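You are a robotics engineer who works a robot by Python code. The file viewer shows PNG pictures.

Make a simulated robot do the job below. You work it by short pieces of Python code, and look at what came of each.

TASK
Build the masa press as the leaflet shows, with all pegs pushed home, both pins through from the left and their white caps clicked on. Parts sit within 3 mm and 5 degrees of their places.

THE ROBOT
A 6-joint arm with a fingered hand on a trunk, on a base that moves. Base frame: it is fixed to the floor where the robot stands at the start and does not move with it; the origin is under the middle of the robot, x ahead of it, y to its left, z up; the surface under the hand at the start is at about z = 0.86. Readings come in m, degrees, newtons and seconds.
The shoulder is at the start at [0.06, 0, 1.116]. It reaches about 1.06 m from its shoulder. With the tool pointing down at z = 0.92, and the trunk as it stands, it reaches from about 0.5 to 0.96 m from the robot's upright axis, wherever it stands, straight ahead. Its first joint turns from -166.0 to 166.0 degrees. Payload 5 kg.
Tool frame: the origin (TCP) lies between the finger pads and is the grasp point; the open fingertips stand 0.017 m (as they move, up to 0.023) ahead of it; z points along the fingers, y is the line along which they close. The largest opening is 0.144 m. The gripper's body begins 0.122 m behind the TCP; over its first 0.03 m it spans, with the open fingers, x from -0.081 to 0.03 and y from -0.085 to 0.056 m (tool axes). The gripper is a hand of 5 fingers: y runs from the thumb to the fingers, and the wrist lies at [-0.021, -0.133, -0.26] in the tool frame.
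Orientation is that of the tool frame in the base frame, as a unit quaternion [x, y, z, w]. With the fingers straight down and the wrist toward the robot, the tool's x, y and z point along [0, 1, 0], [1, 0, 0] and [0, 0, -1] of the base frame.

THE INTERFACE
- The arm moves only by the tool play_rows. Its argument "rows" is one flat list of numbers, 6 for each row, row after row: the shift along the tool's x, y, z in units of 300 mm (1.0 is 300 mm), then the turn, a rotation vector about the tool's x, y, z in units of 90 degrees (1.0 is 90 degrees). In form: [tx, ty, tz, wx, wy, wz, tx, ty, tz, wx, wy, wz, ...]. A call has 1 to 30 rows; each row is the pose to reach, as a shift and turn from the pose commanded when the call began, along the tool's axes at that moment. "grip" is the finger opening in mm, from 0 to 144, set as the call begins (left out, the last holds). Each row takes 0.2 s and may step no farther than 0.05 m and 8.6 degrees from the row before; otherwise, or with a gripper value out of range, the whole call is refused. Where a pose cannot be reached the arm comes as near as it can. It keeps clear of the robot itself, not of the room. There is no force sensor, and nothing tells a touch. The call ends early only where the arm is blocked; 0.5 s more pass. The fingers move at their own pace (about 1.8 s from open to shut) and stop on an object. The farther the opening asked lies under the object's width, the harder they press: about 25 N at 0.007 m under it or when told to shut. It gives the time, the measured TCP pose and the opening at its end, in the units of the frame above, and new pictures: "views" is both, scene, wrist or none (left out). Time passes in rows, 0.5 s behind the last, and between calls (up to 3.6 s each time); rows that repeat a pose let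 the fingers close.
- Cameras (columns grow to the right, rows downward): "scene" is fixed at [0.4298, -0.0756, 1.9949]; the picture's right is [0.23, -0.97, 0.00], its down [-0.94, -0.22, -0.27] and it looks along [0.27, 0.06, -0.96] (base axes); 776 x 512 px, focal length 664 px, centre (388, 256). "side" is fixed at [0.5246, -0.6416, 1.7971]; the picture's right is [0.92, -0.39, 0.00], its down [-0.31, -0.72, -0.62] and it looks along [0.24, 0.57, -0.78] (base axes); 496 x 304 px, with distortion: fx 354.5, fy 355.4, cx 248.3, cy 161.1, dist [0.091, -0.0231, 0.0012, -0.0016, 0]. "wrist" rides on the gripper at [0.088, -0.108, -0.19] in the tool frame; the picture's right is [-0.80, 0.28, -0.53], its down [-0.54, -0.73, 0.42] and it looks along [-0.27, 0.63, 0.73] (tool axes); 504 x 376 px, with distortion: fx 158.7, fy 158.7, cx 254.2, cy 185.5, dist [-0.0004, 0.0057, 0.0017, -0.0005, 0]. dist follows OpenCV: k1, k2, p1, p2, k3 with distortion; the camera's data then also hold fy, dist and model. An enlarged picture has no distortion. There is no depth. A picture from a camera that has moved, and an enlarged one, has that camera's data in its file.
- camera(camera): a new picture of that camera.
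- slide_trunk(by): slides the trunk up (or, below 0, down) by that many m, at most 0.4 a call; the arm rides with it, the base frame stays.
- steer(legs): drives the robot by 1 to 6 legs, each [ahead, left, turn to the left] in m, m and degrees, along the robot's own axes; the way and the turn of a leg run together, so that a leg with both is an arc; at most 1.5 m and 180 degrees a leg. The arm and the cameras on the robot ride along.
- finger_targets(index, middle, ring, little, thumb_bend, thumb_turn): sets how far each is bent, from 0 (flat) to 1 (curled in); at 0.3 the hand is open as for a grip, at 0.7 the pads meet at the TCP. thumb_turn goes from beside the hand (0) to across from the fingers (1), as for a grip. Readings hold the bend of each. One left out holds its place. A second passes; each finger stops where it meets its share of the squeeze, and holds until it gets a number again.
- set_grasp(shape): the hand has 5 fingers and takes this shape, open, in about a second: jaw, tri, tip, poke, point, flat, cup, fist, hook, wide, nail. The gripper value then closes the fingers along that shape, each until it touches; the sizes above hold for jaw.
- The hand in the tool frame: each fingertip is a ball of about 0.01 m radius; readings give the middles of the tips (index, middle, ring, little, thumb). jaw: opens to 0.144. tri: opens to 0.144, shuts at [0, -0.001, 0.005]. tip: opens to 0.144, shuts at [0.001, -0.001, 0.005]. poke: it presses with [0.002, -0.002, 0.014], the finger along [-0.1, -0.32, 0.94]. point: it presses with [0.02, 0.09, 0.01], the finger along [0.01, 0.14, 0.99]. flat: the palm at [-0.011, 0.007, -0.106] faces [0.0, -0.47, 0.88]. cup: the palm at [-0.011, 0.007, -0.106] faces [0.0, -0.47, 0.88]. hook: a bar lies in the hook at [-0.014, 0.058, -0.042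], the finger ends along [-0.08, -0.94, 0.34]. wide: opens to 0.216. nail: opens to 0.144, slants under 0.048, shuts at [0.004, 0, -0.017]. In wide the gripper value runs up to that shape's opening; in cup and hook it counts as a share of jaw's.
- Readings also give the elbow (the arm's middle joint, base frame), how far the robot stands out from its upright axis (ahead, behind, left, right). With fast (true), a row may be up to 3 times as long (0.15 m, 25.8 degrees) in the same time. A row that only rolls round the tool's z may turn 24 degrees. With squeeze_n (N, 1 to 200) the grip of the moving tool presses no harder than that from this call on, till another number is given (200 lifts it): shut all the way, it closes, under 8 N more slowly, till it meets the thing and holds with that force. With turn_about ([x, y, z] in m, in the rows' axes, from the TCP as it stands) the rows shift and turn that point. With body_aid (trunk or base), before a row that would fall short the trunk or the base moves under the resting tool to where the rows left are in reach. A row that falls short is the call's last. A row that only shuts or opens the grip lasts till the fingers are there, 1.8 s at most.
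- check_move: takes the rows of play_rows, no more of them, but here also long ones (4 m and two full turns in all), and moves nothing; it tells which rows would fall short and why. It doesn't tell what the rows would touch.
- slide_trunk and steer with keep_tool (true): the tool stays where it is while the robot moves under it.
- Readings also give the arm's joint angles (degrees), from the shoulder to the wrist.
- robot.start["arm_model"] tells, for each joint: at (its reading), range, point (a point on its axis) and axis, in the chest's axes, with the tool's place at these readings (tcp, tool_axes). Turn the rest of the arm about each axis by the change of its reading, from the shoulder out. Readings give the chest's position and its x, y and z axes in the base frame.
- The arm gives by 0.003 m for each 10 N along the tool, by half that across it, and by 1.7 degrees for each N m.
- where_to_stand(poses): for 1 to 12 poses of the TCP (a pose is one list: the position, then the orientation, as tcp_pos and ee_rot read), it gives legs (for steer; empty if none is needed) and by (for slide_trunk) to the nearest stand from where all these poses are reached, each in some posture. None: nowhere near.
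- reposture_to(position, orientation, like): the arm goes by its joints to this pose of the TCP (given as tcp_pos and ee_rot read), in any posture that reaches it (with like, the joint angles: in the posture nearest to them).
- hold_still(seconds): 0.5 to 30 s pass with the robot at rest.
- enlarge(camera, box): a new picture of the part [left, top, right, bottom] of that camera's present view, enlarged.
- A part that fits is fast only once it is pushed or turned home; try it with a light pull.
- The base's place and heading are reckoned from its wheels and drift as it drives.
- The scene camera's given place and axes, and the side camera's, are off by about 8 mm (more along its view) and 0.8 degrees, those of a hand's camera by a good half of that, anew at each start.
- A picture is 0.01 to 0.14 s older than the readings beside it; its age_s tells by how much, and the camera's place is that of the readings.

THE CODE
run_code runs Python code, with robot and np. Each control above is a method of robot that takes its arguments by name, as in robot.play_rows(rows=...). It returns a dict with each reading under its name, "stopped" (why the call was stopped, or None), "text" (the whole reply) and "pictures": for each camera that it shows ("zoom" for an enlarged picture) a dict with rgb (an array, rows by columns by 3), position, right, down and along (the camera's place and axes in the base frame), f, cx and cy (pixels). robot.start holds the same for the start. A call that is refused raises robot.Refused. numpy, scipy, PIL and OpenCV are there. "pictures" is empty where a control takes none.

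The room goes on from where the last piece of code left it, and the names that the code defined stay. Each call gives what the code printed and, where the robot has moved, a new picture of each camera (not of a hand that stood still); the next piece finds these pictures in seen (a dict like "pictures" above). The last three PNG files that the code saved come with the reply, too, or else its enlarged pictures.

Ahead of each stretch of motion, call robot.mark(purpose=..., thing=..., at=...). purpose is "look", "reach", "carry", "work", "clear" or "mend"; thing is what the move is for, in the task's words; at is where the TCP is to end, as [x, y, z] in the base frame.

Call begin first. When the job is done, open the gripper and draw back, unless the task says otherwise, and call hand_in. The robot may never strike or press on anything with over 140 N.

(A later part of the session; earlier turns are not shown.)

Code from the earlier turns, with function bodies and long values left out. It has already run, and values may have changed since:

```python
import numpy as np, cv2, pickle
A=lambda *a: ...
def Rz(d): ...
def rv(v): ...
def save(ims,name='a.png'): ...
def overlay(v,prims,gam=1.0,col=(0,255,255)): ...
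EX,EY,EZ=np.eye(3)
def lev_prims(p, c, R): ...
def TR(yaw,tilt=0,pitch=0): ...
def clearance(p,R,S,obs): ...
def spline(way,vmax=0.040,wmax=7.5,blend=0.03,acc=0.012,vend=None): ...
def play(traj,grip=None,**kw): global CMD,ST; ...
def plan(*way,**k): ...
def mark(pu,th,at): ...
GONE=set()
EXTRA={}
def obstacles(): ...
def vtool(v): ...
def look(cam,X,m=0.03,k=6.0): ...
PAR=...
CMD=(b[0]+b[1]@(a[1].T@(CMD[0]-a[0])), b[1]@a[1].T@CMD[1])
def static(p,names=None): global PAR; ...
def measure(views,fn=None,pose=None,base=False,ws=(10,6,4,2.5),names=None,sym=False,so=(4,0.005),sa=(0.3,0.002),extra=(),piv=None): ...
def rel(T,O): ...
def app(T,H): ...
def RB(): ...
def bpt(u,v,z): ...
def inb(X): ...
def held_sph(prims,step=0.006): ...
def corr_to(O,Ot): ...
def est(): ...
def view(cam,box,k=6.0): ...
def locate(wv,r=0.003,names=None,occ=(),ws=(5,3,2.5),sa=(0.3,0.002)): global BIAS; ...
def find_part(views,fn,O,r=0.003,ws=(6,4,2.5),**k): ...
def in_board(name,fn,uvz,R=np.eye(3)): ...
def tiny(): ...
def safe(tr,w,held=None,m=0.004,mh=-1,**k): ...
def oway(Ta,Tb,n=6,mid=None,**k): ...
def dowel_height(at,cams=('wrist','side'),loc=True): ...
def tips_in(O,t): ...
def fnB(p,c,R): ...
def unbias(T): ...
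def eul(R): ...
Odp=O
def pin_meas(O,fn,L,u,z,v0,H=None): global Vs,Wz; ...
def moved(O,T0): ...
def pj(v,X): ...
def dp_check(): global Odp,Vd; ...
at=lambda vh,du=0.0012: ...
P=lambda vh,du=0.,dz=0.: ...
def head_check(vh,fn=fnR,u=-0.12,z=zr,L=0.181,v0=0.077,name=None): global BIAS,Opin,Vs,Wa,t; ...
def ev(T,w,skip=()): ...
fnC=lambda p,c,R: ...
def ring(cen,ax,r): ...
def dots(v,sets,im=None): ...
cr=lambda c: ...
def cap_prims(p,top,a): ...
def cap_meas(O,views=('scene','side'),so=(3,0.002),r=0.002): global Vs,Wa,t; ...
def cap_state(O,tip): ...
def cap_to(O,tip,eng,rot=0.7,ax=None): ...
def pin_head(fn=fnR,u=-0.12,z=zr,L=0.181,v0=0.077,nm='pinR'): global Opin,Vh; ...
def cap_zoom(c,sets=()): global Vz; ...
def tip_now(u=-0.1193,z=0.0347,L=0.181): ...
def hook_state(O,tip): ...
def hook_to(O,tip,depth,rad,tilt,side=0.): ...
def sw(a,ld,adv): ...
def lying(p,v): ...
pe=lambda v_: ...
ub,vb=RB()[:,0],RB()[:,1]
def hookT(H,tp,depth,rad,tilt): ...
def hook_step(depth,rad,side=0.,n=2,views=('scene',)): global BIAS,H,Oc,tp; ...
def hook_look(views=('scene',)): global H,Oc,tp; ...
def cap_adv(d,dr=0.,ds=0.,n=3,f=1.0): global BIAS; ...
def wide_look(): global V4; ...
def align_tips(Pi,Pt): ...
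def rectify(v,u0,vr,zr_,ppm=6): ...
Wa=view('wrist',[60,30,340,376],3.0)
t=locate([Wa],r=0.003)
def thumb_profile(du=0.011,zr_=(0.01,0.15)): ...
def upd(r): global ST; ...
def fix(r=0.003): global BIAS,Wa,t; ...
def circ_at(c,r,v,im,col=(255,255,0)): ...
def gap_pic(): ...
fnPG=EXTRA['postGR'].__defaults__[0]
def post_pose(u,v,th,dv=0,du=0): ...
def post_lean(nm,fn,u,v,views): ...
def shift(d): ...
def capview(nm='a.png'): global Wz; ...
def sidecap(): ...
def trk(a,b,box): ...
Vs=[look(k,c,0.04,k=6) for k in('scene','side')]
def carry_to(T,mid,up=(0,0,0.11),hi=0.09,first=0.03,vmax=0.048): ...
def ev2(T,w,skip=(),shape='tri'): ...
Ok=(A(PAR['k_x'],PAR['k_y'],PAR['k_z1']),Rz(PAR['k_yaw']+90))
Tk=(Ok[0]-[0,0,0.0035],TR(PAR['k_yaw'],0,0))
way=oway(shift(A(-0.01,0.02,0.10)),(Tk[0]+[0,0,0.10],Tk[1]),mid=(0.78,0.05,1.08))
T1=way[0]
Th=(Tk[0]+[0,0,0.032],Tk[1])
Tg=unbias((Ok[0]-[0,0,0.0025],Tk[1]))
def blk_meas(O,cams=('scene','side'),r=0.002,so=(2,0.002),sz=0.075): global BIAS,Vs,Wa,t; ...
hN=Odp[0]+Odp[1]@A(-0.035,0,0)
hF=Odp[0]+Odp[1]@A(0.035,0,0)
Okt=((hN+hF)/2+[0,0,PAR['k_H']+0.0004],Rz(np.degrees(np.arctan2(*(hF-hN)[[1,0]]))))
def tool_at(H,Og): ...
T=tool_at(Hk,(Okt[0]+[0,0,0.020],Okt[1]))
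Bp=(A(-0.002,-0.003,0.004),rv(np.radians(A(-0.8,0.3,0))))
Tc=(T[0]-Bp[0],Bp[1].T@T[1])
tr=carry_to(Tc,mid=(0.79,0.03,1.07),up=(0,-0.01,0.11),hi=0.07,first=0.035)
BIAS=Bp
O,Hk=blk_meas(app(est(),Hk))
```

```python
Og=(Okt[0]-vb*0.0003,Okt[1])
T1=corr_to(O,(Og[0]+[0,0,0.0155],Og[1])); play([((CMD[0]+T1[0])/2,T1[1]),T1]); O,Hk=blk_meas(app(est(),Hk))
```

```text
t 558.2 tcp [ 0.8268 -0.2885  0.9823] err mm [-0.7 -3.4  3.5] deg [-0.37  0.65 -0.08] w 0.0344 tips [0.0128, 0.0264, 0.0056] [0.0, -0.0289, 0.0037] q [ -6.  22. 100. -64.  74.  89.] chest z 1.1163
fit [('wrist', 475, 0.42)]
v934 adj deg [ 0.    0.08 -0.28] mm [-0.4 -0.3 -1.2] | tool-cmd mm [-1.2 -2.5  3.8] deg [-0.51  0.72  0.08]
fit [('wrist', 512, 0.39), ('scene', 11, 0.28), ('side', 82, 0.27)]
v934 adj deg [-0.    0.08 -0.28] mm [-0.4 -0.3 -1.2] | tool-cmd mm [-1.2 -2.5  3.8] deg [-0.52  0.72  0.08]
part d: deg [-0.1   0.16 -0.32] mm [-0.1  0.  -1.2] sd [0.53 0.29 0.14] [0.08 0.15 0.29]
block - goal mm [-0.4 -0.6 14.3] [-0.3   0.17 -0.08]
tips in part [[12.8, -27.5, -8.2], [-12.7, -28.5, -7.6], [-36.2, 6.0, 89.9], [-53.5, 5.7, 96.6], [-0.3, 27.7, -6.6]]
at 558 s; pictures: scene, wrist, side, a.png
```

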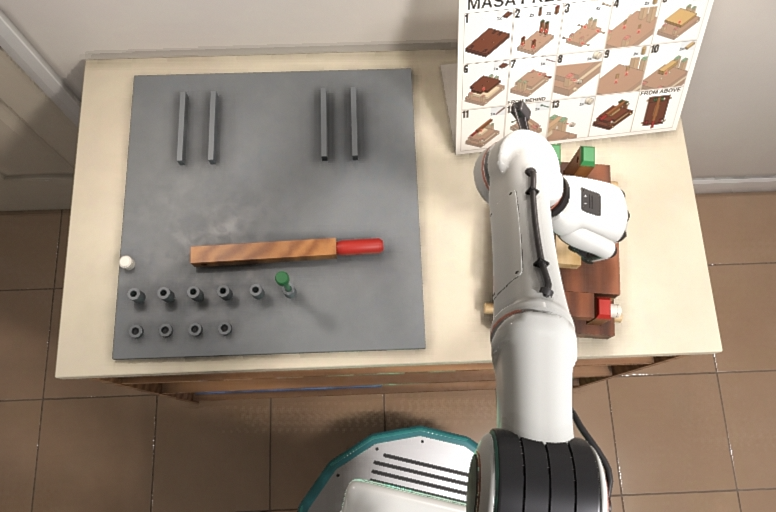

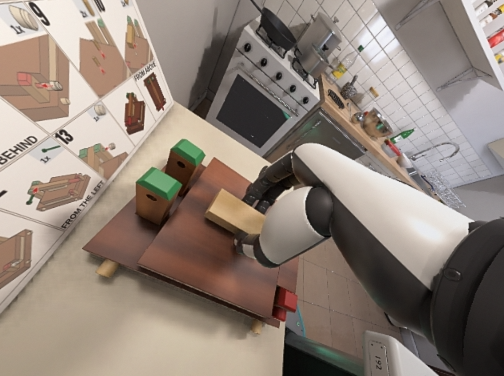

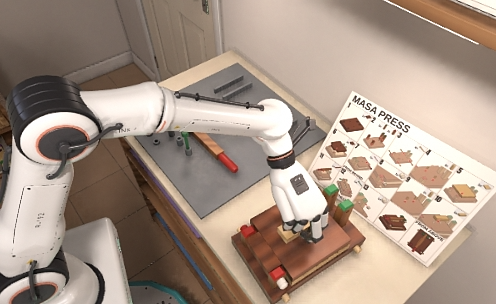

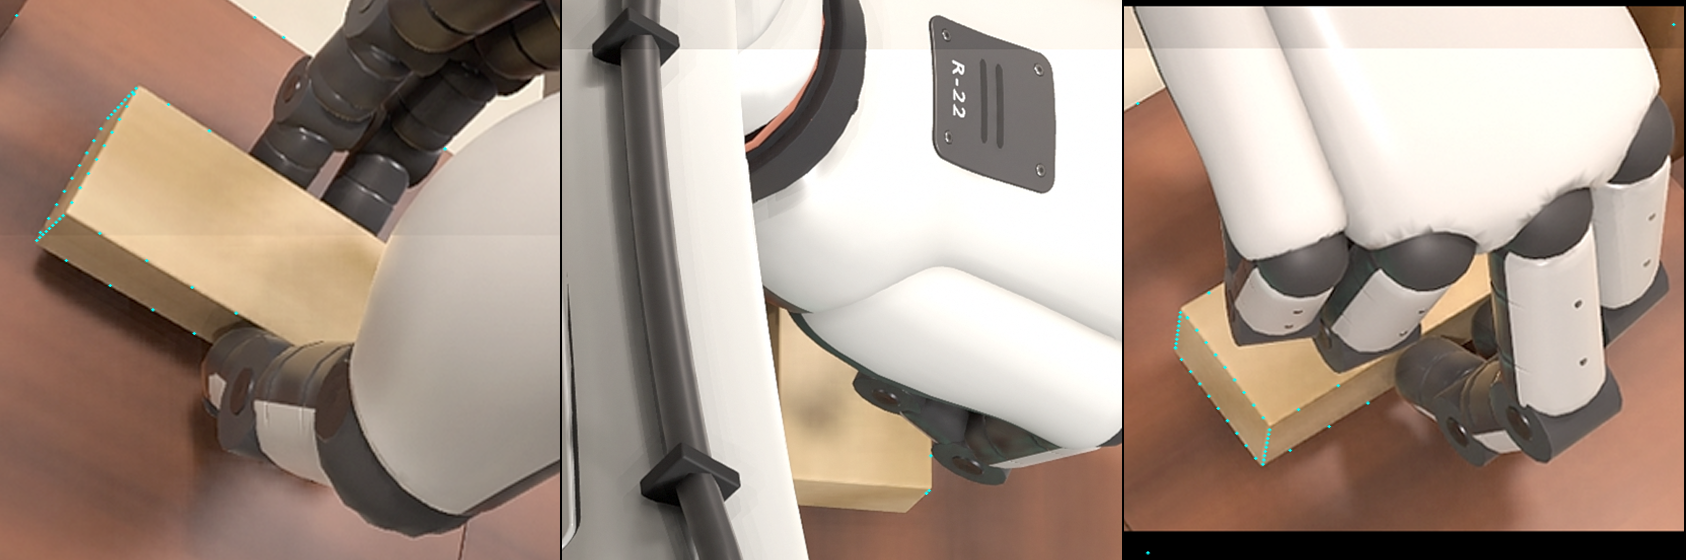

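```python
T2=shift(ub*0.0003+vb*0.0002-EZ*0.008)
mark('work','light block onto its dowels',T2[0]-[0,0,0.007]); play(spline([CMD,T2],vmax=0.003,acc=0.003)); O,Hk=blk_meas(app(est(),Hk),r=0.004)
```

```text
t 559.1 tcp [ 0.8261 -0.2871  0.9747] err mm [-1.7 -2.2  3.9] deg [-0.38  0.76  0.04] w 0.0344 tips [0.0128, 0.0264, 0.0056] [0.0, -0.0289, 0.0037] q [ -6.  23. 100. -64.  74.  90.] chest z 1.1163
fit [('wrist', 472, 0.43)]
v937 adj deg [-0.   -0.01  0.07] mm [-0.8 -0.3  1. ] | tool-cmd mm [-2.1 -2.7  4.8] deg [-0.52  0.71  0.15]
coarse [-0.7 -0.7  1.3]
fit [('wrist', 510, 0.38), ('scene', 7, 0.6), ('side', 78, 0.22)]
v937 adj deg [-0.01 -0.02  0.07] mm [-0.8 -0.2  1. ] | tool-cmd mm [-2.1 -2.7  4.8] deg [-0.52  0.7   0.15]
part d: deg [0.   0.05 0.13] mm [-0.2  0.5 -0.1] sd [0.53 0.3  0.14] [0.08 0.15 0.29]
block - goal mm [-0.9 -0.4  7.6] [-0.18  0.21 -0.07]
tips in part [[12.8, -27.6, -8.4], [-12.7, -28.6, -7.8], [-36.3, 6.0, 89.6], [-53.6, 5.7, 96.3], [-0.2, 27.6, -6.9]]
at 559 s; pictures: scene, wrist, side, a.png
```

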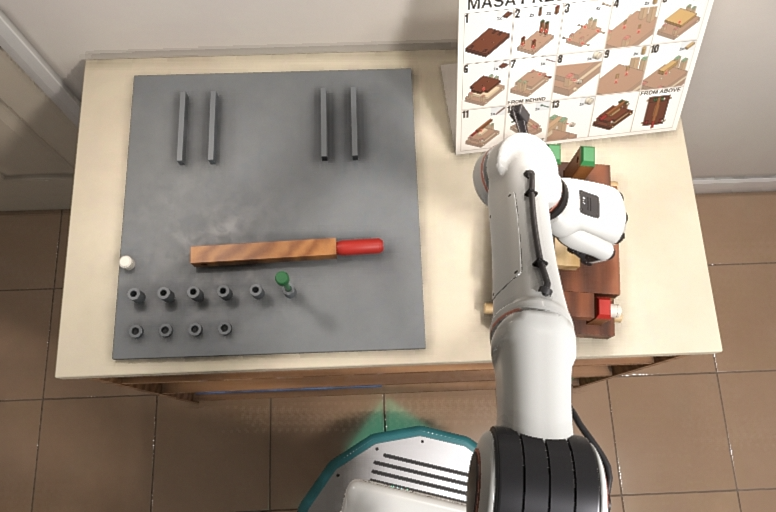

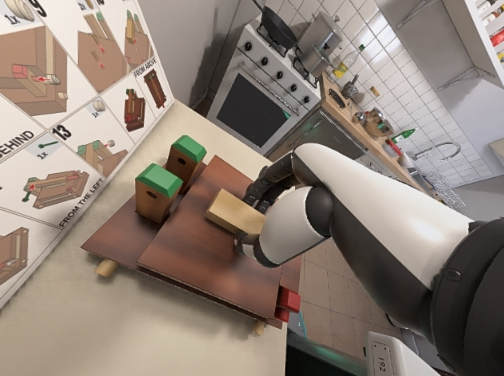

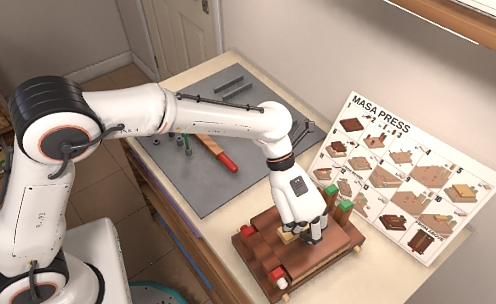

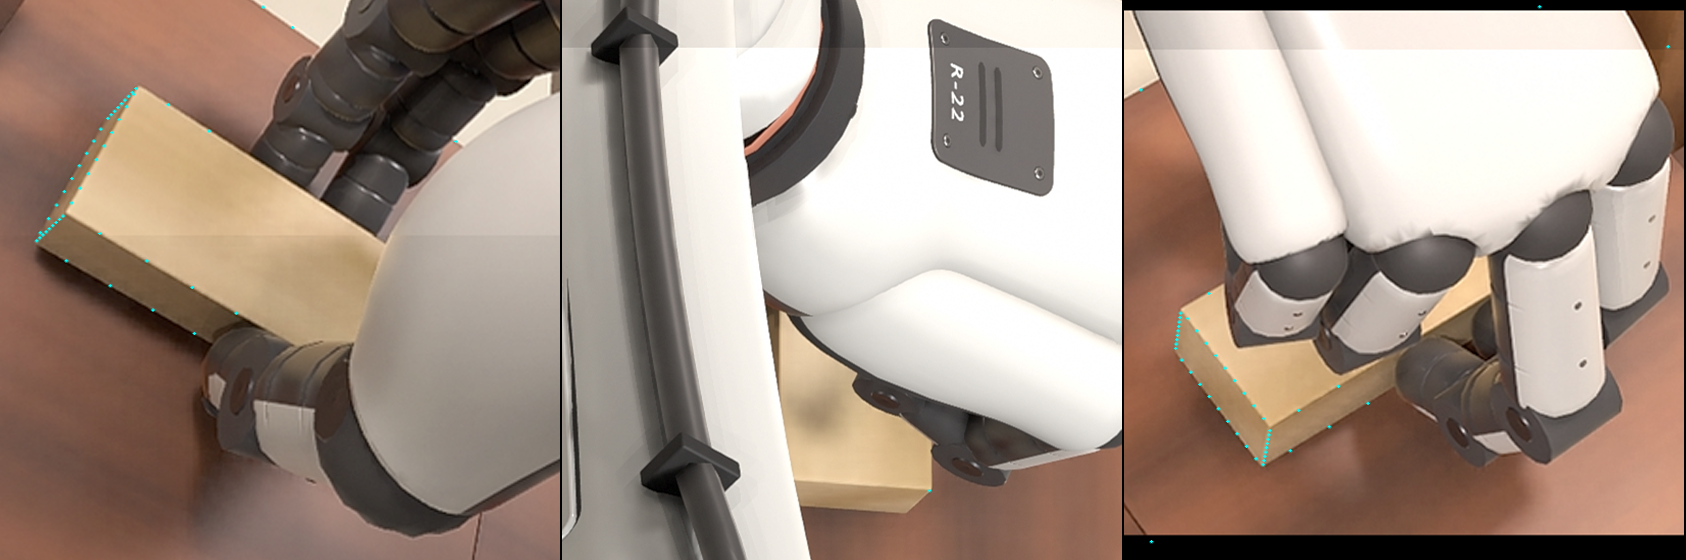

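```python
T2=shift(ub*0.0005-EZ*0.0095)
play(spline([CMD,T2],vmax=0.003,acc=0.003)); O,Hk=blk_meas(app(est(),Hk),r=0.004)
```

```text
t 560.1 tcp [ 0.828  -0.2888  0.9689] err mm [-0.3 -4.   7.6] deg [-0.37  0.65  0.04] w 0.034 tips [0.0128, 0.0264, 0.0056] [0.0, -0.0289, 0.0037] q [ -6.  23. 101. -64.  73.  90.] chest z 1.1165
fit [('wrist', 470, 0.42)]
v940 adj deg [ 0.05 -0.07 -0.05] mm [ 0.9 -0.8  2. ] | tool-cmd mm [-1.2 -3.6  6.8] deg [-0.48  0.63  0.11]
coarse [ 0.7 -1.3  1.3]
fit [('wrist', 510, 0.38), ('scene', 11, 0.34), ('side', 83, 0.17)]
v940 adj deg [ 0.05 -0.07 -0.04] mm [ 0.9 -0.8  2. ] | tool-cmd mm [-1.2 -3.6  6.8] deg [-0.48  0.63  0.11]
part d: deg [-0.   -0.21  0.27] mm [0.  0.6 0.7] sd [0.52 0.31 0.13] [0.08 0.14 0.28]
block - goal mm [ 0.1 -1.3  0.1] [ 0.09  0.   -0.1 ]
tips in part [[12.8, -27.8, -8.5], [-12.8, -27.2, -7.1], [-35.9, 6.0, 89.6], [-53.2, 5.8, 96.4], [0.1, 27.5, -6.9]]
at 560 s; pictures: scene, wrist, side, a.png
```

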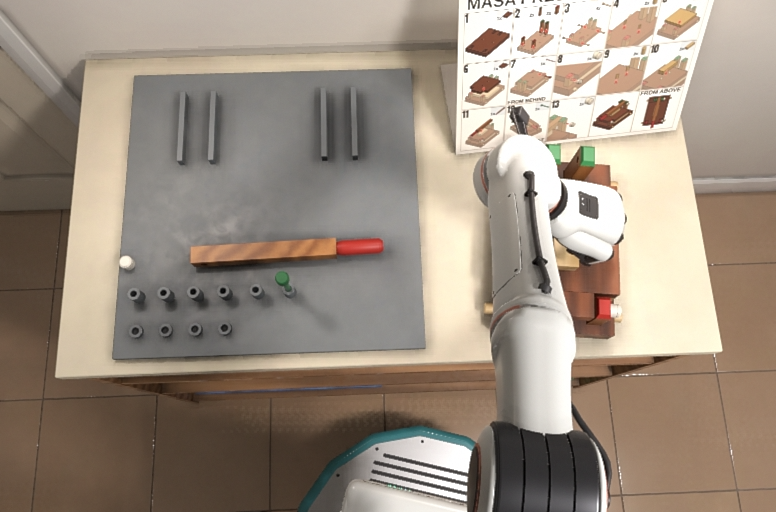

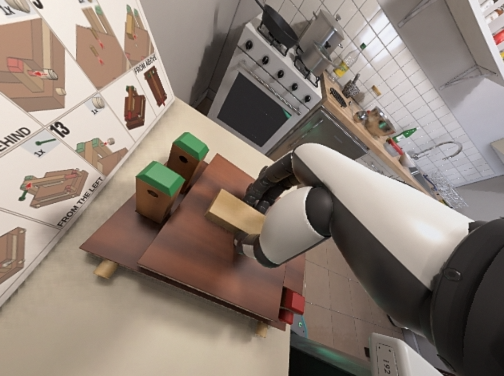

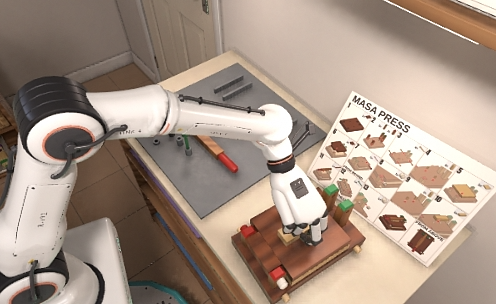

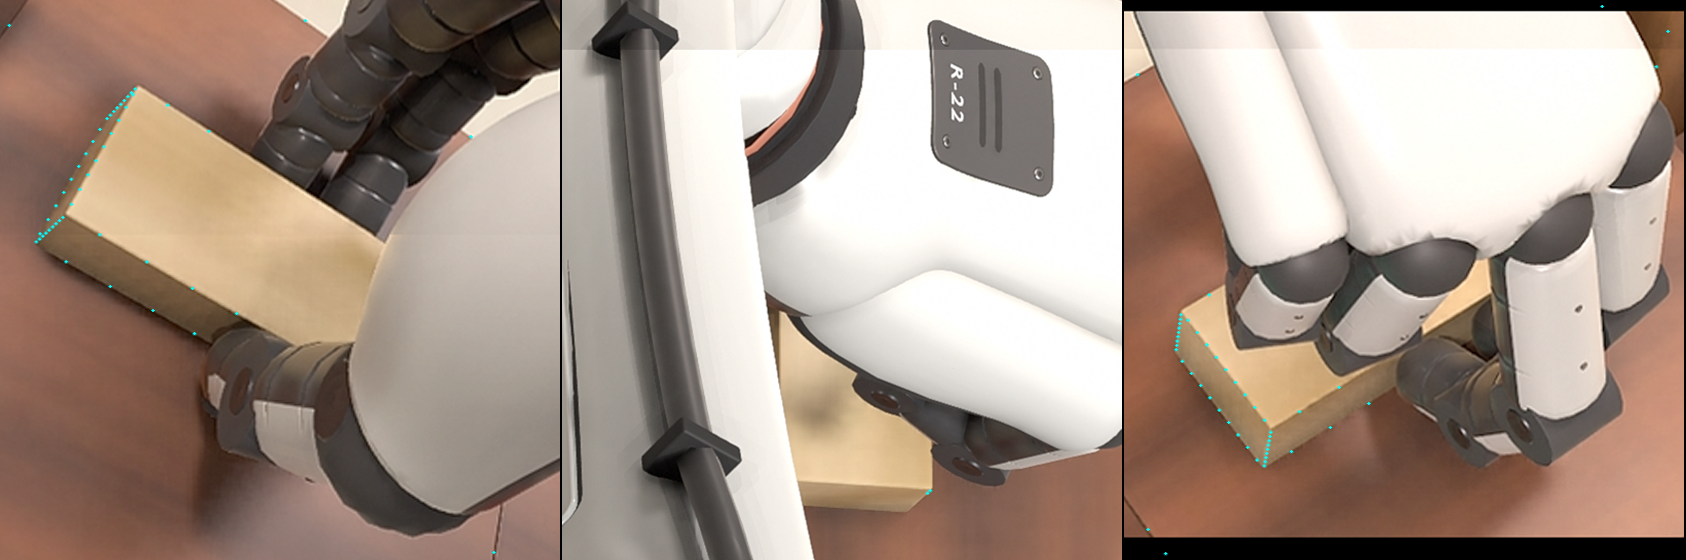

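```python
Okb=O; in_board('blkB',fnB,inb(O[0]),RB().T@O[1]); EXTRA.pop('dwN'); EXTRA.pop('dwF')
fnL=lambda p,c,R:lev_prims(p,c,R)
Ol=(A(PAR['l_x'],PAR['l_y'],PAR['l_z1']),Rz(PAR['l_yaw']+90))
for p in lev_prims(PAR,np.zeros(3),np.eye(3)): print(type(p).__name__,{k:(np.round(v,4).tolist() if isinstance(v,(np.ndarray,float)) and np.size(v)<10 else None) for k,v in vars(p).items()})
Olt=(bpt(0.12-PAR['lo_u'],0,0.0715+PAR['l_H']),RB())
for off in(-0.029,-0.02,-0.01,0.0):
  for tilt,pitch in((0,0),(0,-8),(0,8),(-10,0),(10,0)):
    R=TR(PAR['l_yaw'],tilt,pitch); Tp_=(Ol[0]+Ol[1]@A(off,0,-0.004),R); Tq=tool_at(rel(Tp_,Ol),Olt)
    print(off,tilt,pitch,ev2(Tp_,0.046,skip=('lev','mat','table')),'||',ev2(Tq,0.046))
```

```text
Box {'c': [0.0, 0.0, -0.0138], 'R': [[1.0, 0.0, 0.0], [0.0, 1.0, 0.0], [0.0, 0.0, 1.0]], 'h': [0.125, 0.0148, 0.0138], 'n': None, 'skip': None, 'edges': None}
Cyl {'p': [-0.133, 0.0, -0.0138], 'a': [-1.0, -0.0, -0.0], 'r': 0.0134, 'L': 0.066, 'n': None, 'ends': None, 'ch': 0.0, 'edges': None, 'sil': None, 'lim': None}
Loop {'P': None, 'T': None, 'nrm': [0.0, -1.0, 0.0]}
Loop {'P': None, 'T': None, 'nrm': [0.0, 1.0, 0.0]}
-0.029 0 0 m32 [-45  22 115 123 -22 -91] ok hand gpin -8 arm gpin 124 || m55 [ -6  20 102 -63  75  87] ok hand blkB 12 arm postGL 239
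-0.029 0 -8 m36 [-47  21 121  88 -24 -53] ok hand gpin -13 arm gpin 118 || m54 [-10  21 103 -73  80  94] ok hand blkB 9 arm dpB 235
-0.029 0 8 m41 [-43  25 108 -39  27  46] ok hand gpin 0 arm gpin 134 || m56 [ -2  19 101 -53  72  80] ok hand blkB 8 arm postGL 243
-0.029 -10 0 m11 [-40  21 119 115  -8 -87] ok hand gpin -15 arm gpin 124 || m45 [ -6  14 111 -64  63 102] ok hand blkB 10 arm postRL 236
-0.029 10 0 m46 [-49  25 111 -71  35  71] ok hand gpin 3 arm gpin 127 || m64 [ -6  26  92 -65  88  74] ok hand blkB 10 arm postGL 220
-0.02 0 0 m33 [-45  23 114 124 -22 -90] ok hand gpin -1 arm gpin 124 || m57 [ -6  21 100 -63  76  87] ok hand blkB 12 arm postGL 235
-0.02 0 -8 m37 [-48  22 120  90 -25 -54] ok hand gpin -5 arm gpin 118 || m55 [-10  22 101 -73  80  93] ok hand blkB 9 arm postGL 232
-0.02 0 8 m42 [-43  25 107 -39  28  47] ok hand gpin 6 arm gpin 133 || m58 [ -2  20  99 -53  73  79] ok hand blkB 8 arm postGL 239
-0.02 -10 0 m13 [-41  21 118 116  -9 -86] ok hand gpin -12 arm gpin 122 || m47 [ -6  15 110 -64  63 102] ok hand blkB 10 arm postRL 237
-0.02 10 0 m47 [-50  26 110 -70  36  71] ok hand gpin 11 arm gpin 129 || m67 [ -6  28  90 -65  89  73] ok hand blkB 10 arm postGL 217
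-0.01 0 0 m35 [-46  23 113 125 -23 -90] ok hand gpin 7 arm gpin 124 || m59 [ -6  22  98 -63  76  86] ok hand blkB 12 arm postGL 231
-0.01 0 -8 m38 [-49  22 119  92 -26 -55] ok hand gpin 4 arm gpin 118 || m58 [-10  24  99 -73  81  92] ok hand blkB 9 arm postGL 227
-0.01 0 8 m43 [-44  26 106 -40  29  48] ok hand gpin 13 arm gpin 134 || m60 [ -2  22  97 -53  74  79] ok hand blkB 8 arm postGL 235
-0.01 -10 0 m14 [-42  22 117 116 -10 -86] ok hand gpin -6 arm gpin 120 || m49 [ -6  16 108 -64  64 101] ok hand blkB 10 arm postRL 238
-0.01 10 0 m48 [-51  26 108 -70  37  71] ok hand holders 15 arm gpin 131 || m69 [ -7  29  88 -65  90  72] ok hand blkB 10 arm postGL 214
0.0 0 0 m36 [-47  24 112 126 -24 -90] ok hand holders 11 arm gpin 125 || m61 [ -6  24  96 -63  77  86] ok hand blkB 12 arm postGL 226
0.0 0 -8 m39 [-50  23 118  94 -26 -56] ok hand holders 7 arm gpin 119 || m60 [-10  25  97 -73  81  92] ok hand blkB 9 arm postGL 223
0.0 0 8 m45 [-45  27 105 -40  30  48] ok hand holders 15 arm gpin 134 || m62 [ -3  23  94 -53  74  78] ok hand blkB 8 arm postGL 230
0.0 -10 0 m15 [-43  22 116 117 -10 -85] ok hand gpin 2 arm gpin 118 || m51 [ -6  18 106 -64  64 100] ok hand blkB 11 arm blkB 238
0.0 10 0 m49 [-52  27 107 -69  38  70] ok hand holders 10 arm gpin 134 || m71 [ -7  31  86 -65  90  72] ok hand blkB 10 arm postGL 211
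at 560 s; pictures: none, as the robot has not moved
```

```python
Tl=(Ol[0]+Ol[1]@A(-0.020,0,-0.0045),TR(PAR['l_yaw'],10,0))
mark('clear','light block',CMD[0]+[0,0,0.08])
play([shift(A(0,0,0.0015)),shift(A(0,0,0.003))],grip=50)
way=[shift(A(0,0,0.035))]+oway(shift(A(-0.01,0.02,0.09)),(Tl[0]+[0.02,0.006,0.13],Tl[1]),mid=(0.78,-0.04,1.07))+[(Tl[0]+[0.003,0.001,0.06],Tl[1]),(Tl[0]+[0.001,0.002,0.032],Tl[1])]
tr=plan(*way,vmax=0.048,wmax=8.2,blend=0.025); r=safe(tr,0.048,m=0.003,shape='tri')
mark('reach','lever',Tl[0]); play(tr,grip=47,squeeze_n=200); BIAS=(np.zeros(3),np.eye(3)); fix(0.006); tips_in(Ol,est())
Vk=[look(k,Okb[0],0.11,k=6) for k in('scene','side')]
for v in Vk: v.masks=[]
Okb=find_part(Vk,fnB,Okb,r=0.0015,ws=(3,2.5),so=(1,0.002),names=[k for k in ['base']+list(EXTRA) if k!='blkB'],piv=Okb[0]); print('block',inb(Okb[0])*1000,eul(RB().T@Okb[1]))
in_board('blkB',fnB,inb(Okb[0]),RB().T@Okb[1]); save([overlay(v.around(Okb[0],0.1,700),static(PAR),0.8) for v in Vk],'a.png')
```

```text
t 561.0 tcp [ 0.8283 -0.289   0.969 ] err mm [-0.  -4.2  4.7] deg [-0.38  0.76  0.04] w 0.0406 tips [0.0134, 0.03, 0.0063] [0.0005, -0.0335, 0.004] q [ -6.  23. 101. -64.  73.  90.] chest z 1.1163
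rows 20 | hand [('blkB', 2, 0), ('dpB', 6, 0), ('gpin', 13, 19), ('lev', 19, 19)] | held [] | ik bad [] | q end [-50.  23. 109. -65.  38.  64.] max dq [3. 3. 3. 3. 4. 6.] min|q5| 38.0
t 565.4 tcp [0.7045 0.1809 0.9239] err mm [-2.8 -4.5 -1.1] deg [-0.56  0.4  -0.17] w 0.0463 tips [0.0138, 0.0329, 0.0064] [-0.0002, -0.0353, 0.0037] q [-50.  22. 109. -64.  39.  63.] chest z 1.1159
fit [('wrist', 365, 0.41)]
v943 adj deg [-0.01  0.08  0.07] mm [2.2 1.8 2.5] | tool-cmd mm [-0.6 -2.7  1.4] deg [-0.57  0.48 -0.1 ]
tips board [[-13.5, 498.9, 17.5], [-10.1, 473.5, 23.6], [-50.4, 460.4, 109.9], [-50.4, 446.3, 123.7], [-79.3, 476.9, 23.5]] bias [-0.6 -2.7  1.4]
tips in part [[-8.5, -33.0, 19.8], [-34.1, -32.9, 25.8], [-41.7, 8.8, 112.2], [-55.8, 10.6, 126.0], [-21.6, 35.2, 25.7]]
fit [('scene', 252, 0.43), ('side', 182, 0.39)]
part d: deg [-0.04  0.1  -0.02] mm [-0.2  0.3  0.6] sd [0.25 0.14 0.06] [0.07 0.05 0.16]
block [-0.9609 -0.4539 71.7424] [ 0.07  0.11 -0.12]
at 565 s; pictures: scene, wrist, side, a.png
```

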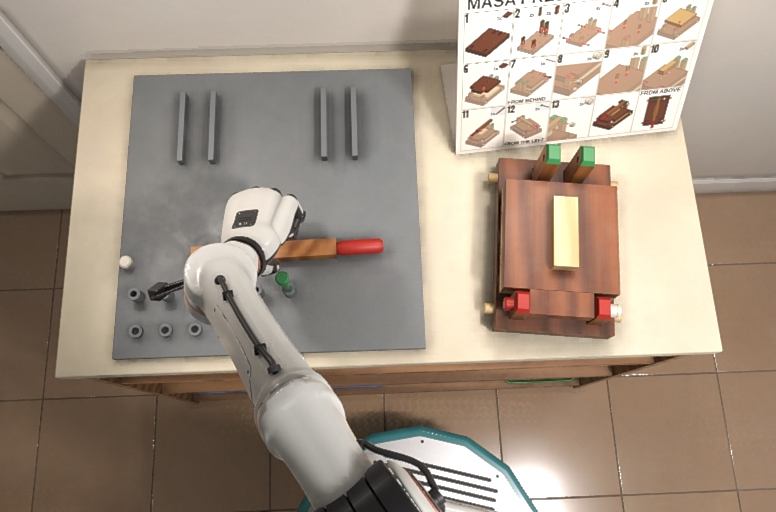

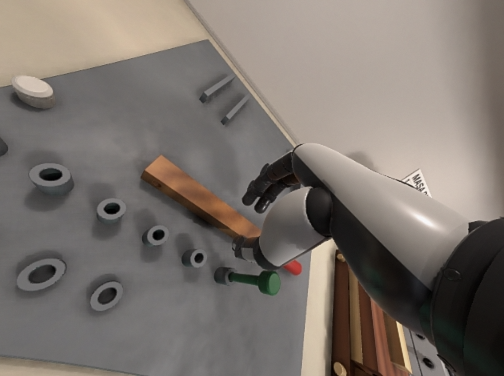

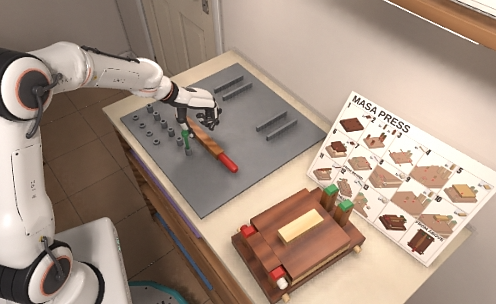

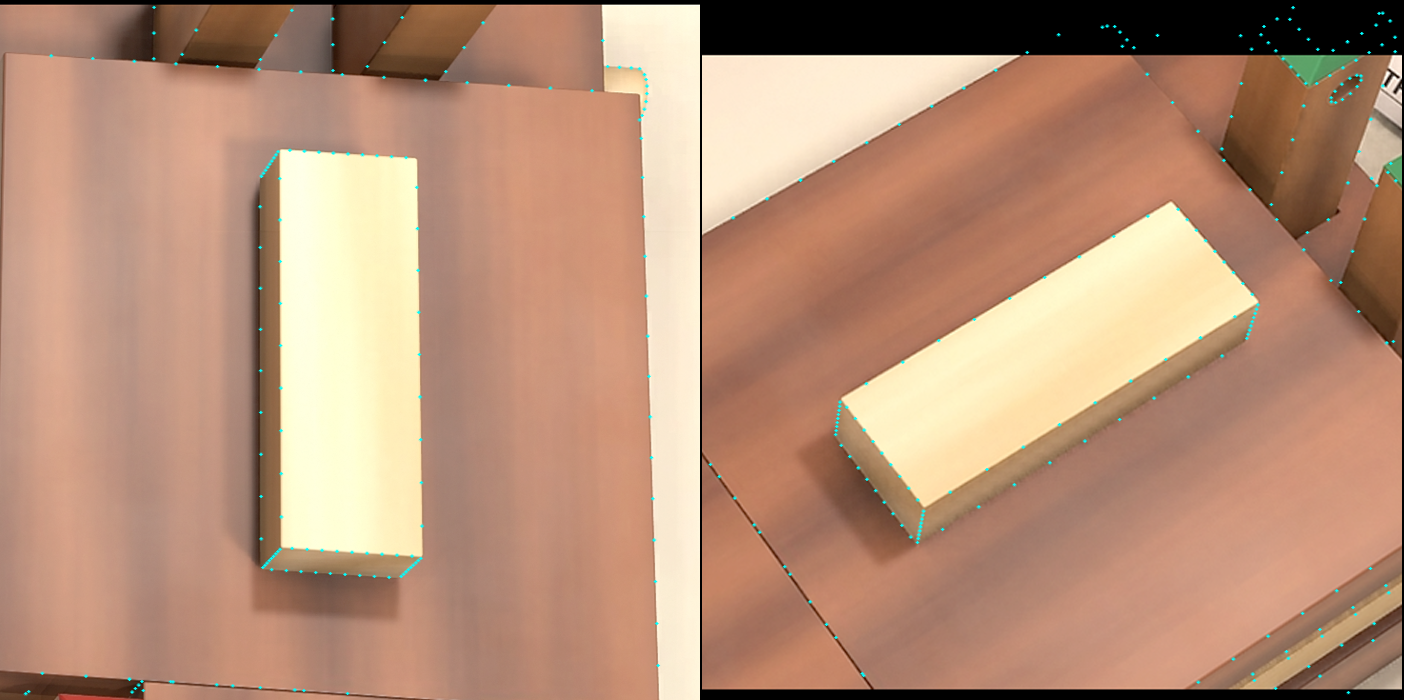

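```python
tt=est(); dloc=A(0.0015,-0.0008,-0.0318); Tg=shift(Ol[1]@dloc)
play(plan(Tg,vmax=0.012)); fix(); tips_in(Ol,est())
play([CMD],grip=10,squeeze_n=22); GONE.add('lev')
def lev_meas(O,cams=('scene','side'),r=0.002,so=(2,0.002),focus=None):
    global Wa,Vs,t,BIAS
    Wa=view('wrist',[60,30,340,340],3.0); ends=[O[0]+O[1]@A(x,0,-0.014) for x in(-0.2,0.125)]; Vs=[look(k,ends,0.04,k=5) for k in cams]
    t=locate([Wa],r=0.004,occ=fnL(PAR,*O)); BIAS=(t[0]-CMD[0],t[1]@CMD[1].T)
    O=find_part([Wa]+Vs,fnL,O,r=r,ws=(5,3,2.5),so=so,piv=t[0]); t=vtool(Wa); BIAS=(t[0]-CMD[0],t[1]@CMD[1].T); H=rel(t,O)
    hl=O[0]+O[1]@A(PAR['lo_u'],0,-PAR['lo_d']); print('hole in board',np.round(inb(hl)*1000,1),'end',np.round(inb(O[0]+O[1]@A(0.125,0,-PAR['l_H']))*1000,1),'yaw,pitch,roll',eul(RB().T@O[1])); tips_in(O,t)
    c=hl-O[1][:,0]*0.02 if focus is None else focus
    save([overlay(v.around(c,0.07,560),static(PAR)+fnL(PAR,*O),0.8) for v in [Wa]+Vs],'a.png'); return O,H
O,Hl=lev_meas(Ol)
c=bpt(0.12,0,0.07); Vg=[look(k,c,0.07,k=6) for k in('scene','side')]
for v in Vg: v.masks=[]
for nm,vv in(('postGL',0.028),('postGR',-0.028)):
    O0=(bpt(0.12,vv,-0.03),RB()); Og_=measure(Vg,fnPG,O0,ws=(4,3,2.5),so=(2,0.0006),names=[k for k in ['base']+list(EXTRA) if k!=nm],piv=bpt(0.12,vv,-0.015))
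    print(nm,'hole',np.round(inb(Og_[0]+Og_[1]@A(0,0,0.116))*1000,1),'top',np.round(inb(Og_[0]+Og_[1]@A(0,0,0.14))*1000,1),eul(RB().T@Og_[1])); in_board(nm,fnPG,inb(Og_[0]),RB().T@Og_[1])
save([overlay(v.around(c,0.06,700),static(PAR),0.8) for v in Vg],'b.png')
```

```text
t 566.5 tcp [0.7061 0.1844 0.8917] err mm [-1.5 -2.7 -1.5] deg [-0.56  0.4  -0.17] w 0.0463 tips [0.0138, 0.0329, 0.0064] [-0.0002, -0.0353, 0.0037] q [-50.  26. 109. -69.  36.  69.] chest z 1.1159
fit [('wrist', 345, 0.45)]
v946 adj deg [ 0.07  0.1  -0.  ] mm [ 0.5  1.  -2.1] | tool-cmd mm [-0.1 -1.8 -0.6] deg [-0.5   0.59 -0.11]
tips board [[-12.2, 501.4, -16.4], [-8.9, 476.0, -10.4], [-49.1, 462.8, 76.0], [-49.0, 448.6, 89.8], [-78.0, 479.3, -10.4]] bias [-0.1 -1.8 -0.6]
tips in part [[-6.2, -34.5, -14.1], [-31.8, -34.5, -8.1], [-39.6, 7.1, 78.3], [-53.7, 9.0, 92.0], [-19.3, 33.6, -8.1]]
t 567.8 tcp [0.7059 0.1843 0.8913] err mm [-1.7 -2.8 -1.9] deg [-0.55  0.41 -0.11] w 0.0248 tips [0.0131, 0.0213, 0.0056] [0.0002, -0.0247, 0.0035] q [-50.  26. 109. -69.  36.  70.] chest z 1.1158
fit [('wrist', 259, 0.47)]
v947 adj deg [ 0.07  0.03 -0.06] mm [-0.8  0.1 -0.6] | tool-cmd mm [-0.9 -1.7 -1.2] deg [-0.43  0.61 -0.17]
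fit [('wrist', 341, 0.45), ('scene', 151, 0.42), ('side', 285, 0.18)]
v947 adj deg [ 0.05  0.01 -0.05] mm [-0.8  0.1 -0.6] | tool-cmd mm [-0.9 -1.7 -1.2] deg [-0.45  0.6  -0.15]
part d: deg [0.21 1.02 0.97] mm [-1.  -0.8  1.4] sd [0.14 0.29 0.06] [0.12 0.09 0.29]
hole in board [-63.9 607.1 -13.9] end [-67.  626.3 -27.5] yaw,pitch,roll [98.59 -0.51  0.91]
tips in part [[-6.5, -23.0, -14.4], [-32.5, -23.5, -8.5], [-35.9, 9.7, 84.2], [-50.1, 9.6, 96.0], [-17.9, 23.3, -10.1]]
fit [('scene', 227, 0.5), ('side', 186, 0.32)]
part d: deg [ 0.13  0.08 -0.47] mm [-0.3  0.3  0.6] sd [0.11 0.17 0.23] [0.31 0.21 0.17]
postGL hole [119.8  28.1  86.6] top [119.8  28.  110.6] [-0.47  0.06  0.15]
fit [('scene', 227, 0.48), ('side', 186, 0.28)]
part d: deg [ 0.13 -0.09 -1.25] mm [-0.1  0.   0.6] sd [0.11 0.16 0.24] [0.31 0.22 0.17]
postGR hole [119.7 -28.2  86.6] top [119.7 -28.2 110.6] [-1.25 -0.11  0.12]
at 568 s; pictures: scene, wrist, side, a.png, b.png
```

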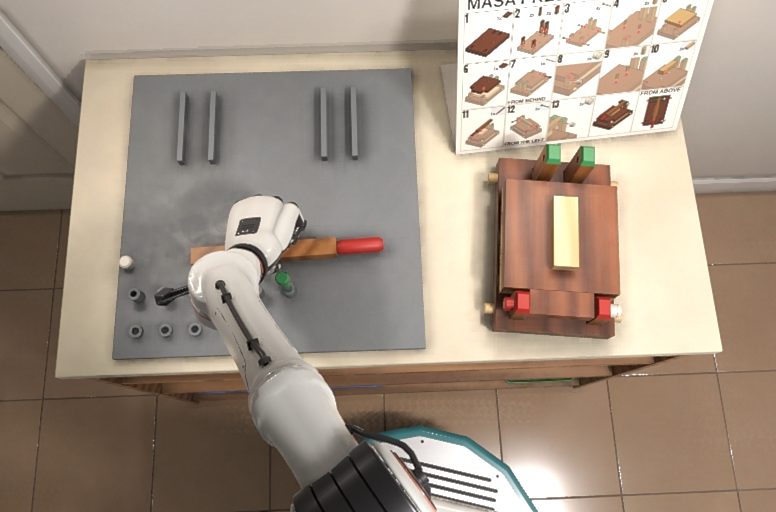

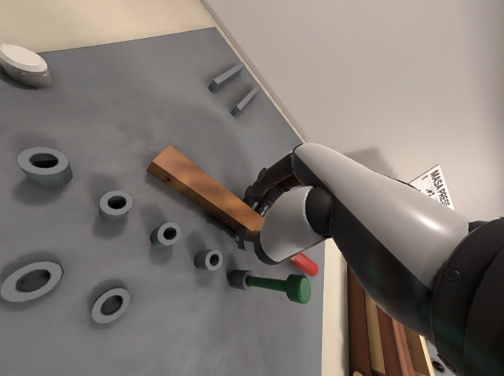

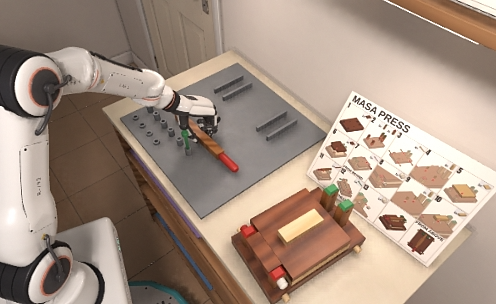

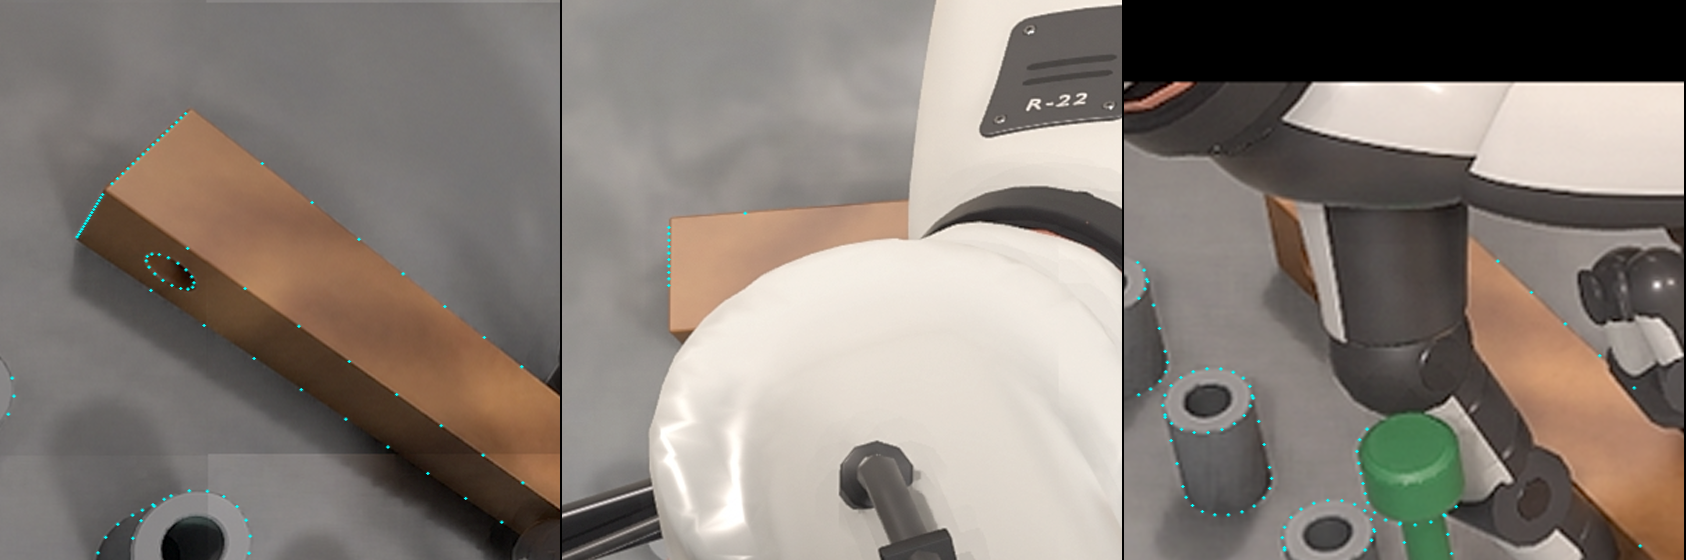

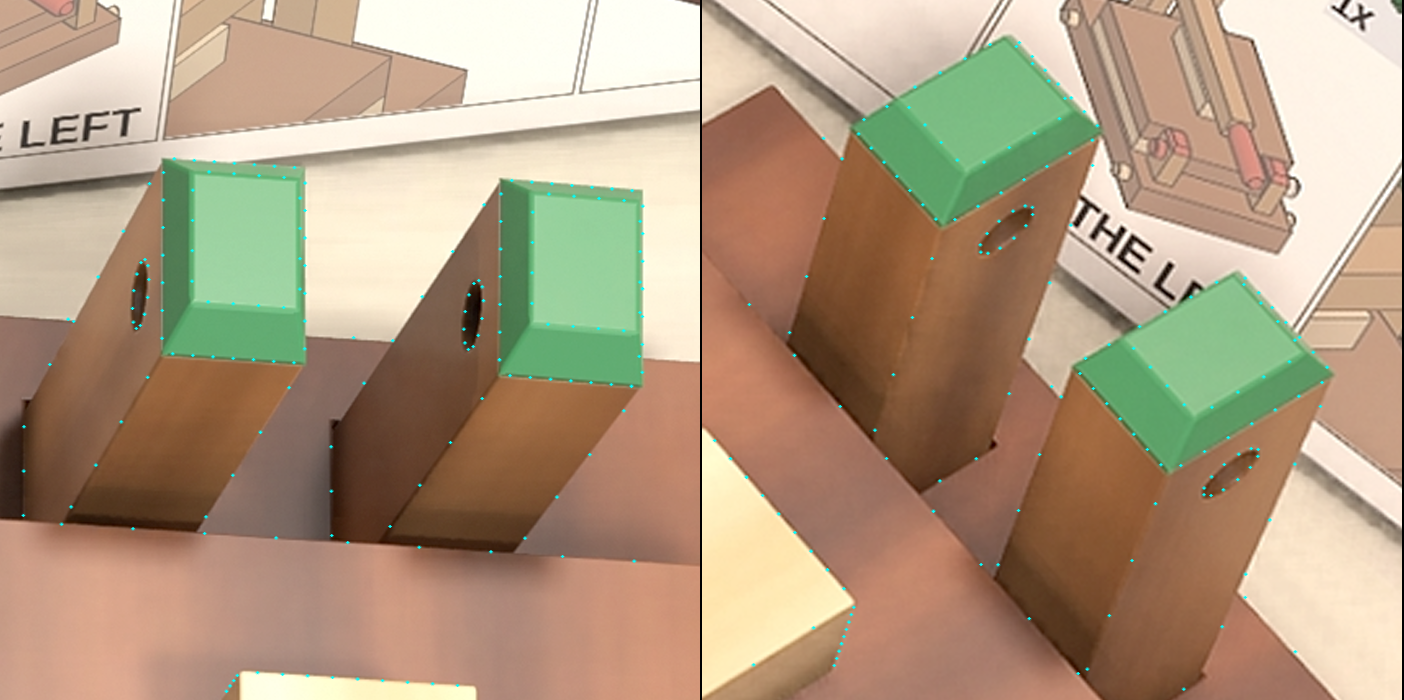

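```python
Olt=(bpt(0.1198-PAR['lo_u'],0,0.0719+PAR['l_H']),RB())
T=tool_at(Hl,(Olt[0]+[0,0,0.045],Olt[1])); Bp=(A(-0.001,-0.0025,0.004),rv(np.radians(A(-0.5,0.7,0.1))))
Tc=(T[0]-Bp[0],Bp[1].T@T[1])
way=[shift(A(0.002,0,0.04)),shift(A(0.008,0,0.10))]+oway(shift(A(0.02,-0.02,0.165)),(Tc[0]+[-0.005,0.0,0.045],Tc[1]),mid=(0.775,-0.08,1.09))+[Tc]
tr=plan(*way,vmax=0.042,wmax=6.5,blend=0.025,acc=0.010)
hs=held_sph(fnL(PAR,*Hl)[:2]); r=safe(tr,0.026,held=hs,m=0.002,shape='tri')
obs=obstacles()
for i,(p,R) in enumerate(tr):
    c=clearance(p,R,np.asarray(hs),obs); k=min(c,key=c.get); print(i,k,round(c[k]*1000),'leaf',round(c['leaflet']*1000),end=' | ')
```

```text
rows 24 | hand [('mat', 9, 0), ('gpin', 16, 0), ('table', 20, 0), ('holders', 28, 0)] | held [('mat', 3, 0), ('postGL', 4, 23), ('postGR', 7, 23), ('table', 14, 0)] | ik bad [] | q end [ -6.  26.  86. -66.  95.  68.] max dq [3. 3. 3. 4. 4. 8.] min|q5| 36.0
0 mat 10 leaf 228 | 1 mat 30 leaf 231 | 2 gpin 51 leaf 237 | 3 gpin 54 leaf 246 | 4 gpin 67 leaf 252 | 5 gpin 86 leaf 258 | 6 gpin 93 leaf 265 | 7 gpin 104 leaf 278 | 8 gpin 118 leaf 282 | 9 dpB 125 leaf 282 | 10 postRL 118 leaf 272 | 11 postRL 113 leaf 252 | 12 postRL 112 leaf 222 | 13 postRL 112 leaf 192 | 14 postRL 113 leaf 167 | 15 postRL 112 leaf 153 | 16 blkB 105 leaf 151 | 17 postGL 81 leaf 152 | 18 postGL 58 leaf 154 | 19 postGL 51 leaf 154 | 20 postGL 47 leaf 154 | 21 postGL 28 leaf 143 | 22 postGL 13 leaf 134 | 23 postGL 4 leaf 129 |
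at 568 s; pictures: none, as the robot has not moved
```

```python
mark('carry','lever',Tc[0]); play(tr); BIAS=Bp
O,Hl=lev_meas(app(est(),Hl),r=0.005,so=(3,0.003))
```

```text
t 573.0 tcp [ 0.8235 -0.2892  1.0385] err mm [-1.4 -3.3  4.9] deg [-0.55  0.43 -0.04] w 0.0227 tips [0.0131, 0.0213, 0.0056] [0.0012, -0.0241, 0.0044] q [ -6.  26.  86. -67.  96.  67.] chest z 1.1166
fit [('wrist', 496, 0.46)]
v952 adj deg [ 0.07 -0.09 -0.07] mm [-0.5 -0.4  1.4] | tool-cmd mm [-1.5 -2.9  5.4] deg [-0.43  0.61  0.03]
coarse [ 0.8 -1.7  0.8]
fit [('wrist', 556, 0.41), ('scene', 145, 0.52), ('side', 501, 0.3)]
v952 adj deg [ 0.08 -0.19 -0.07] mm [-0.8 -0.4  1.2] | tool-cmd mm [-1.8 -2.9  5.2] deg [-0.42  0.51  0.03]
part d: deg [ 0.38 -0.33 -0.89] mm [-0.8  1.3 -0.3] sd [0.31 0.08 0.03] [0.07 0.07 0.15]
hole in board [119.8  -2.3 131.9] end [139.1  -2.5 118.4] yaw,pitch,roll [-0.89 -0.39  0.32]
tips in part [[-7.0, -22.7, -13.6], [-32.1, -22.9, -8.6], [-36.1, 6.4, 91.8], [-51.2, 7.5, 101.5], [-18.2, 22.8, -10.6]]
at 573 s; pictures: scene, wrist, side, a.png
```

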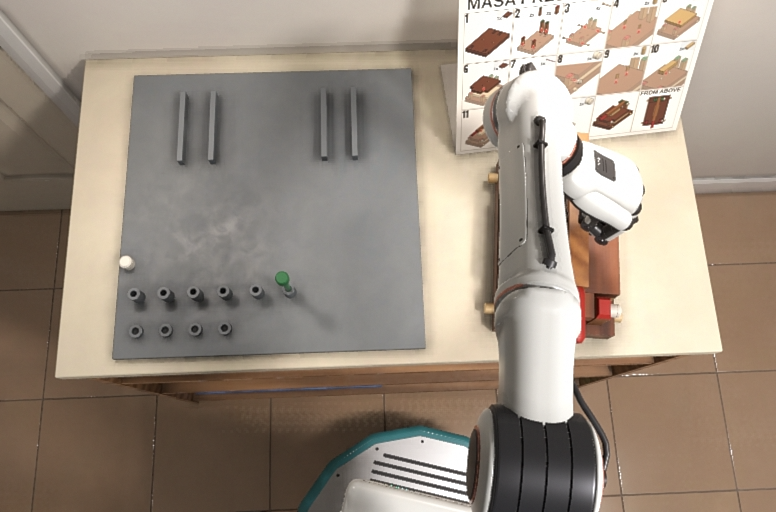

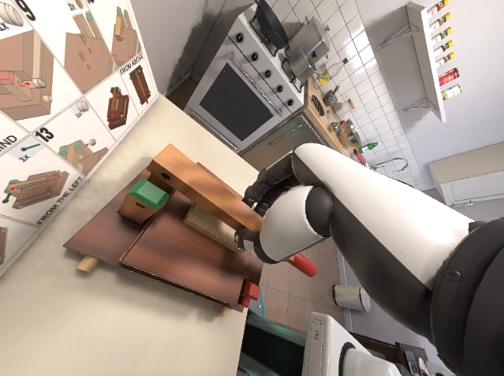

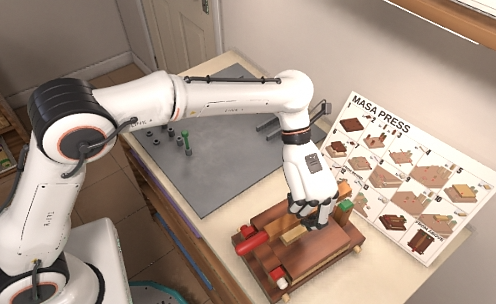

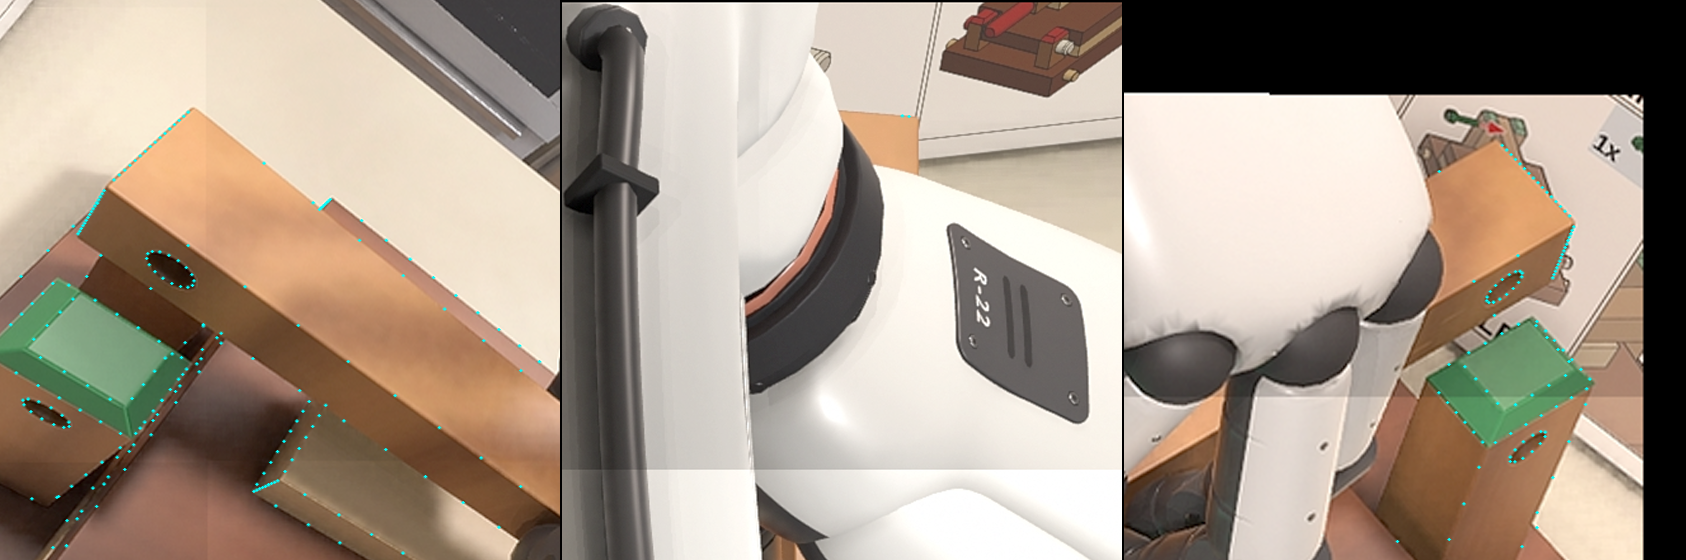

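```python
T1=corr_to(O,(Olt[0]+[0,0,0.0405],Olt[1])); T2=(T1[0]-[0,0,0.008],T1[1])
play([T1]+spline([T1,T2],vmax=0.004,acc=0.004)); O,Hl=lev_meas(app(est(),Hl),r=0.003)
```

```text
t 574.1 tcp [ 0.8235 -0.2879  1.0249] err mm [-1.3 -2.4  4.3] deg [-0.58  0.41 -0.09] w 0.0231 tips [0.0117, 0.0214, 0.0067] [0.0012, -0.0241, 0.0044] q [ -7.  27.  87. -67.  94.  69.] chest z 1.1165
fit [('wrist', 516, 0.4)]
v955 adj deg [-0.1  -0.03 -0.01] mm [0.4 0.3 0.2] | tool-cmd mm [-1.4 -2.6  5.4] deg [-0.52  0.48  0.02]
fit [('wrist', 579, 0.38), ('scene', 159, 0.52), ('side', 518, 0.34)]
v955 adj deg [-0.08 -0.09 -0.01] mm [ 0.2  0.2 -0. ] | tool-cmd mm [-1.5 -2.7  5.2] deg [-0.5   0.42  0.02]
part d: deg [-0.05 -0.03 -0.04] mm [ 0.3  0.2 -0.6] sd [0.31 0.08 0.03] [0.07 0.07 0.14]
hole in board [120.   0. 118.] end [139.3  -0.  104.3] yaw,pitch,roll [-0.04 -0.02 -0.04]
tips in part [[-8.6, -22.7, -14.3], [-32.1, -22.9, -8.5], [-37.0, 5.7, 91.8], [-51.3, 7.7, 101.6], [-18.3, 22.9, -10.5]]
at 574 s; pictures: scene, wrist, side, a.png
```

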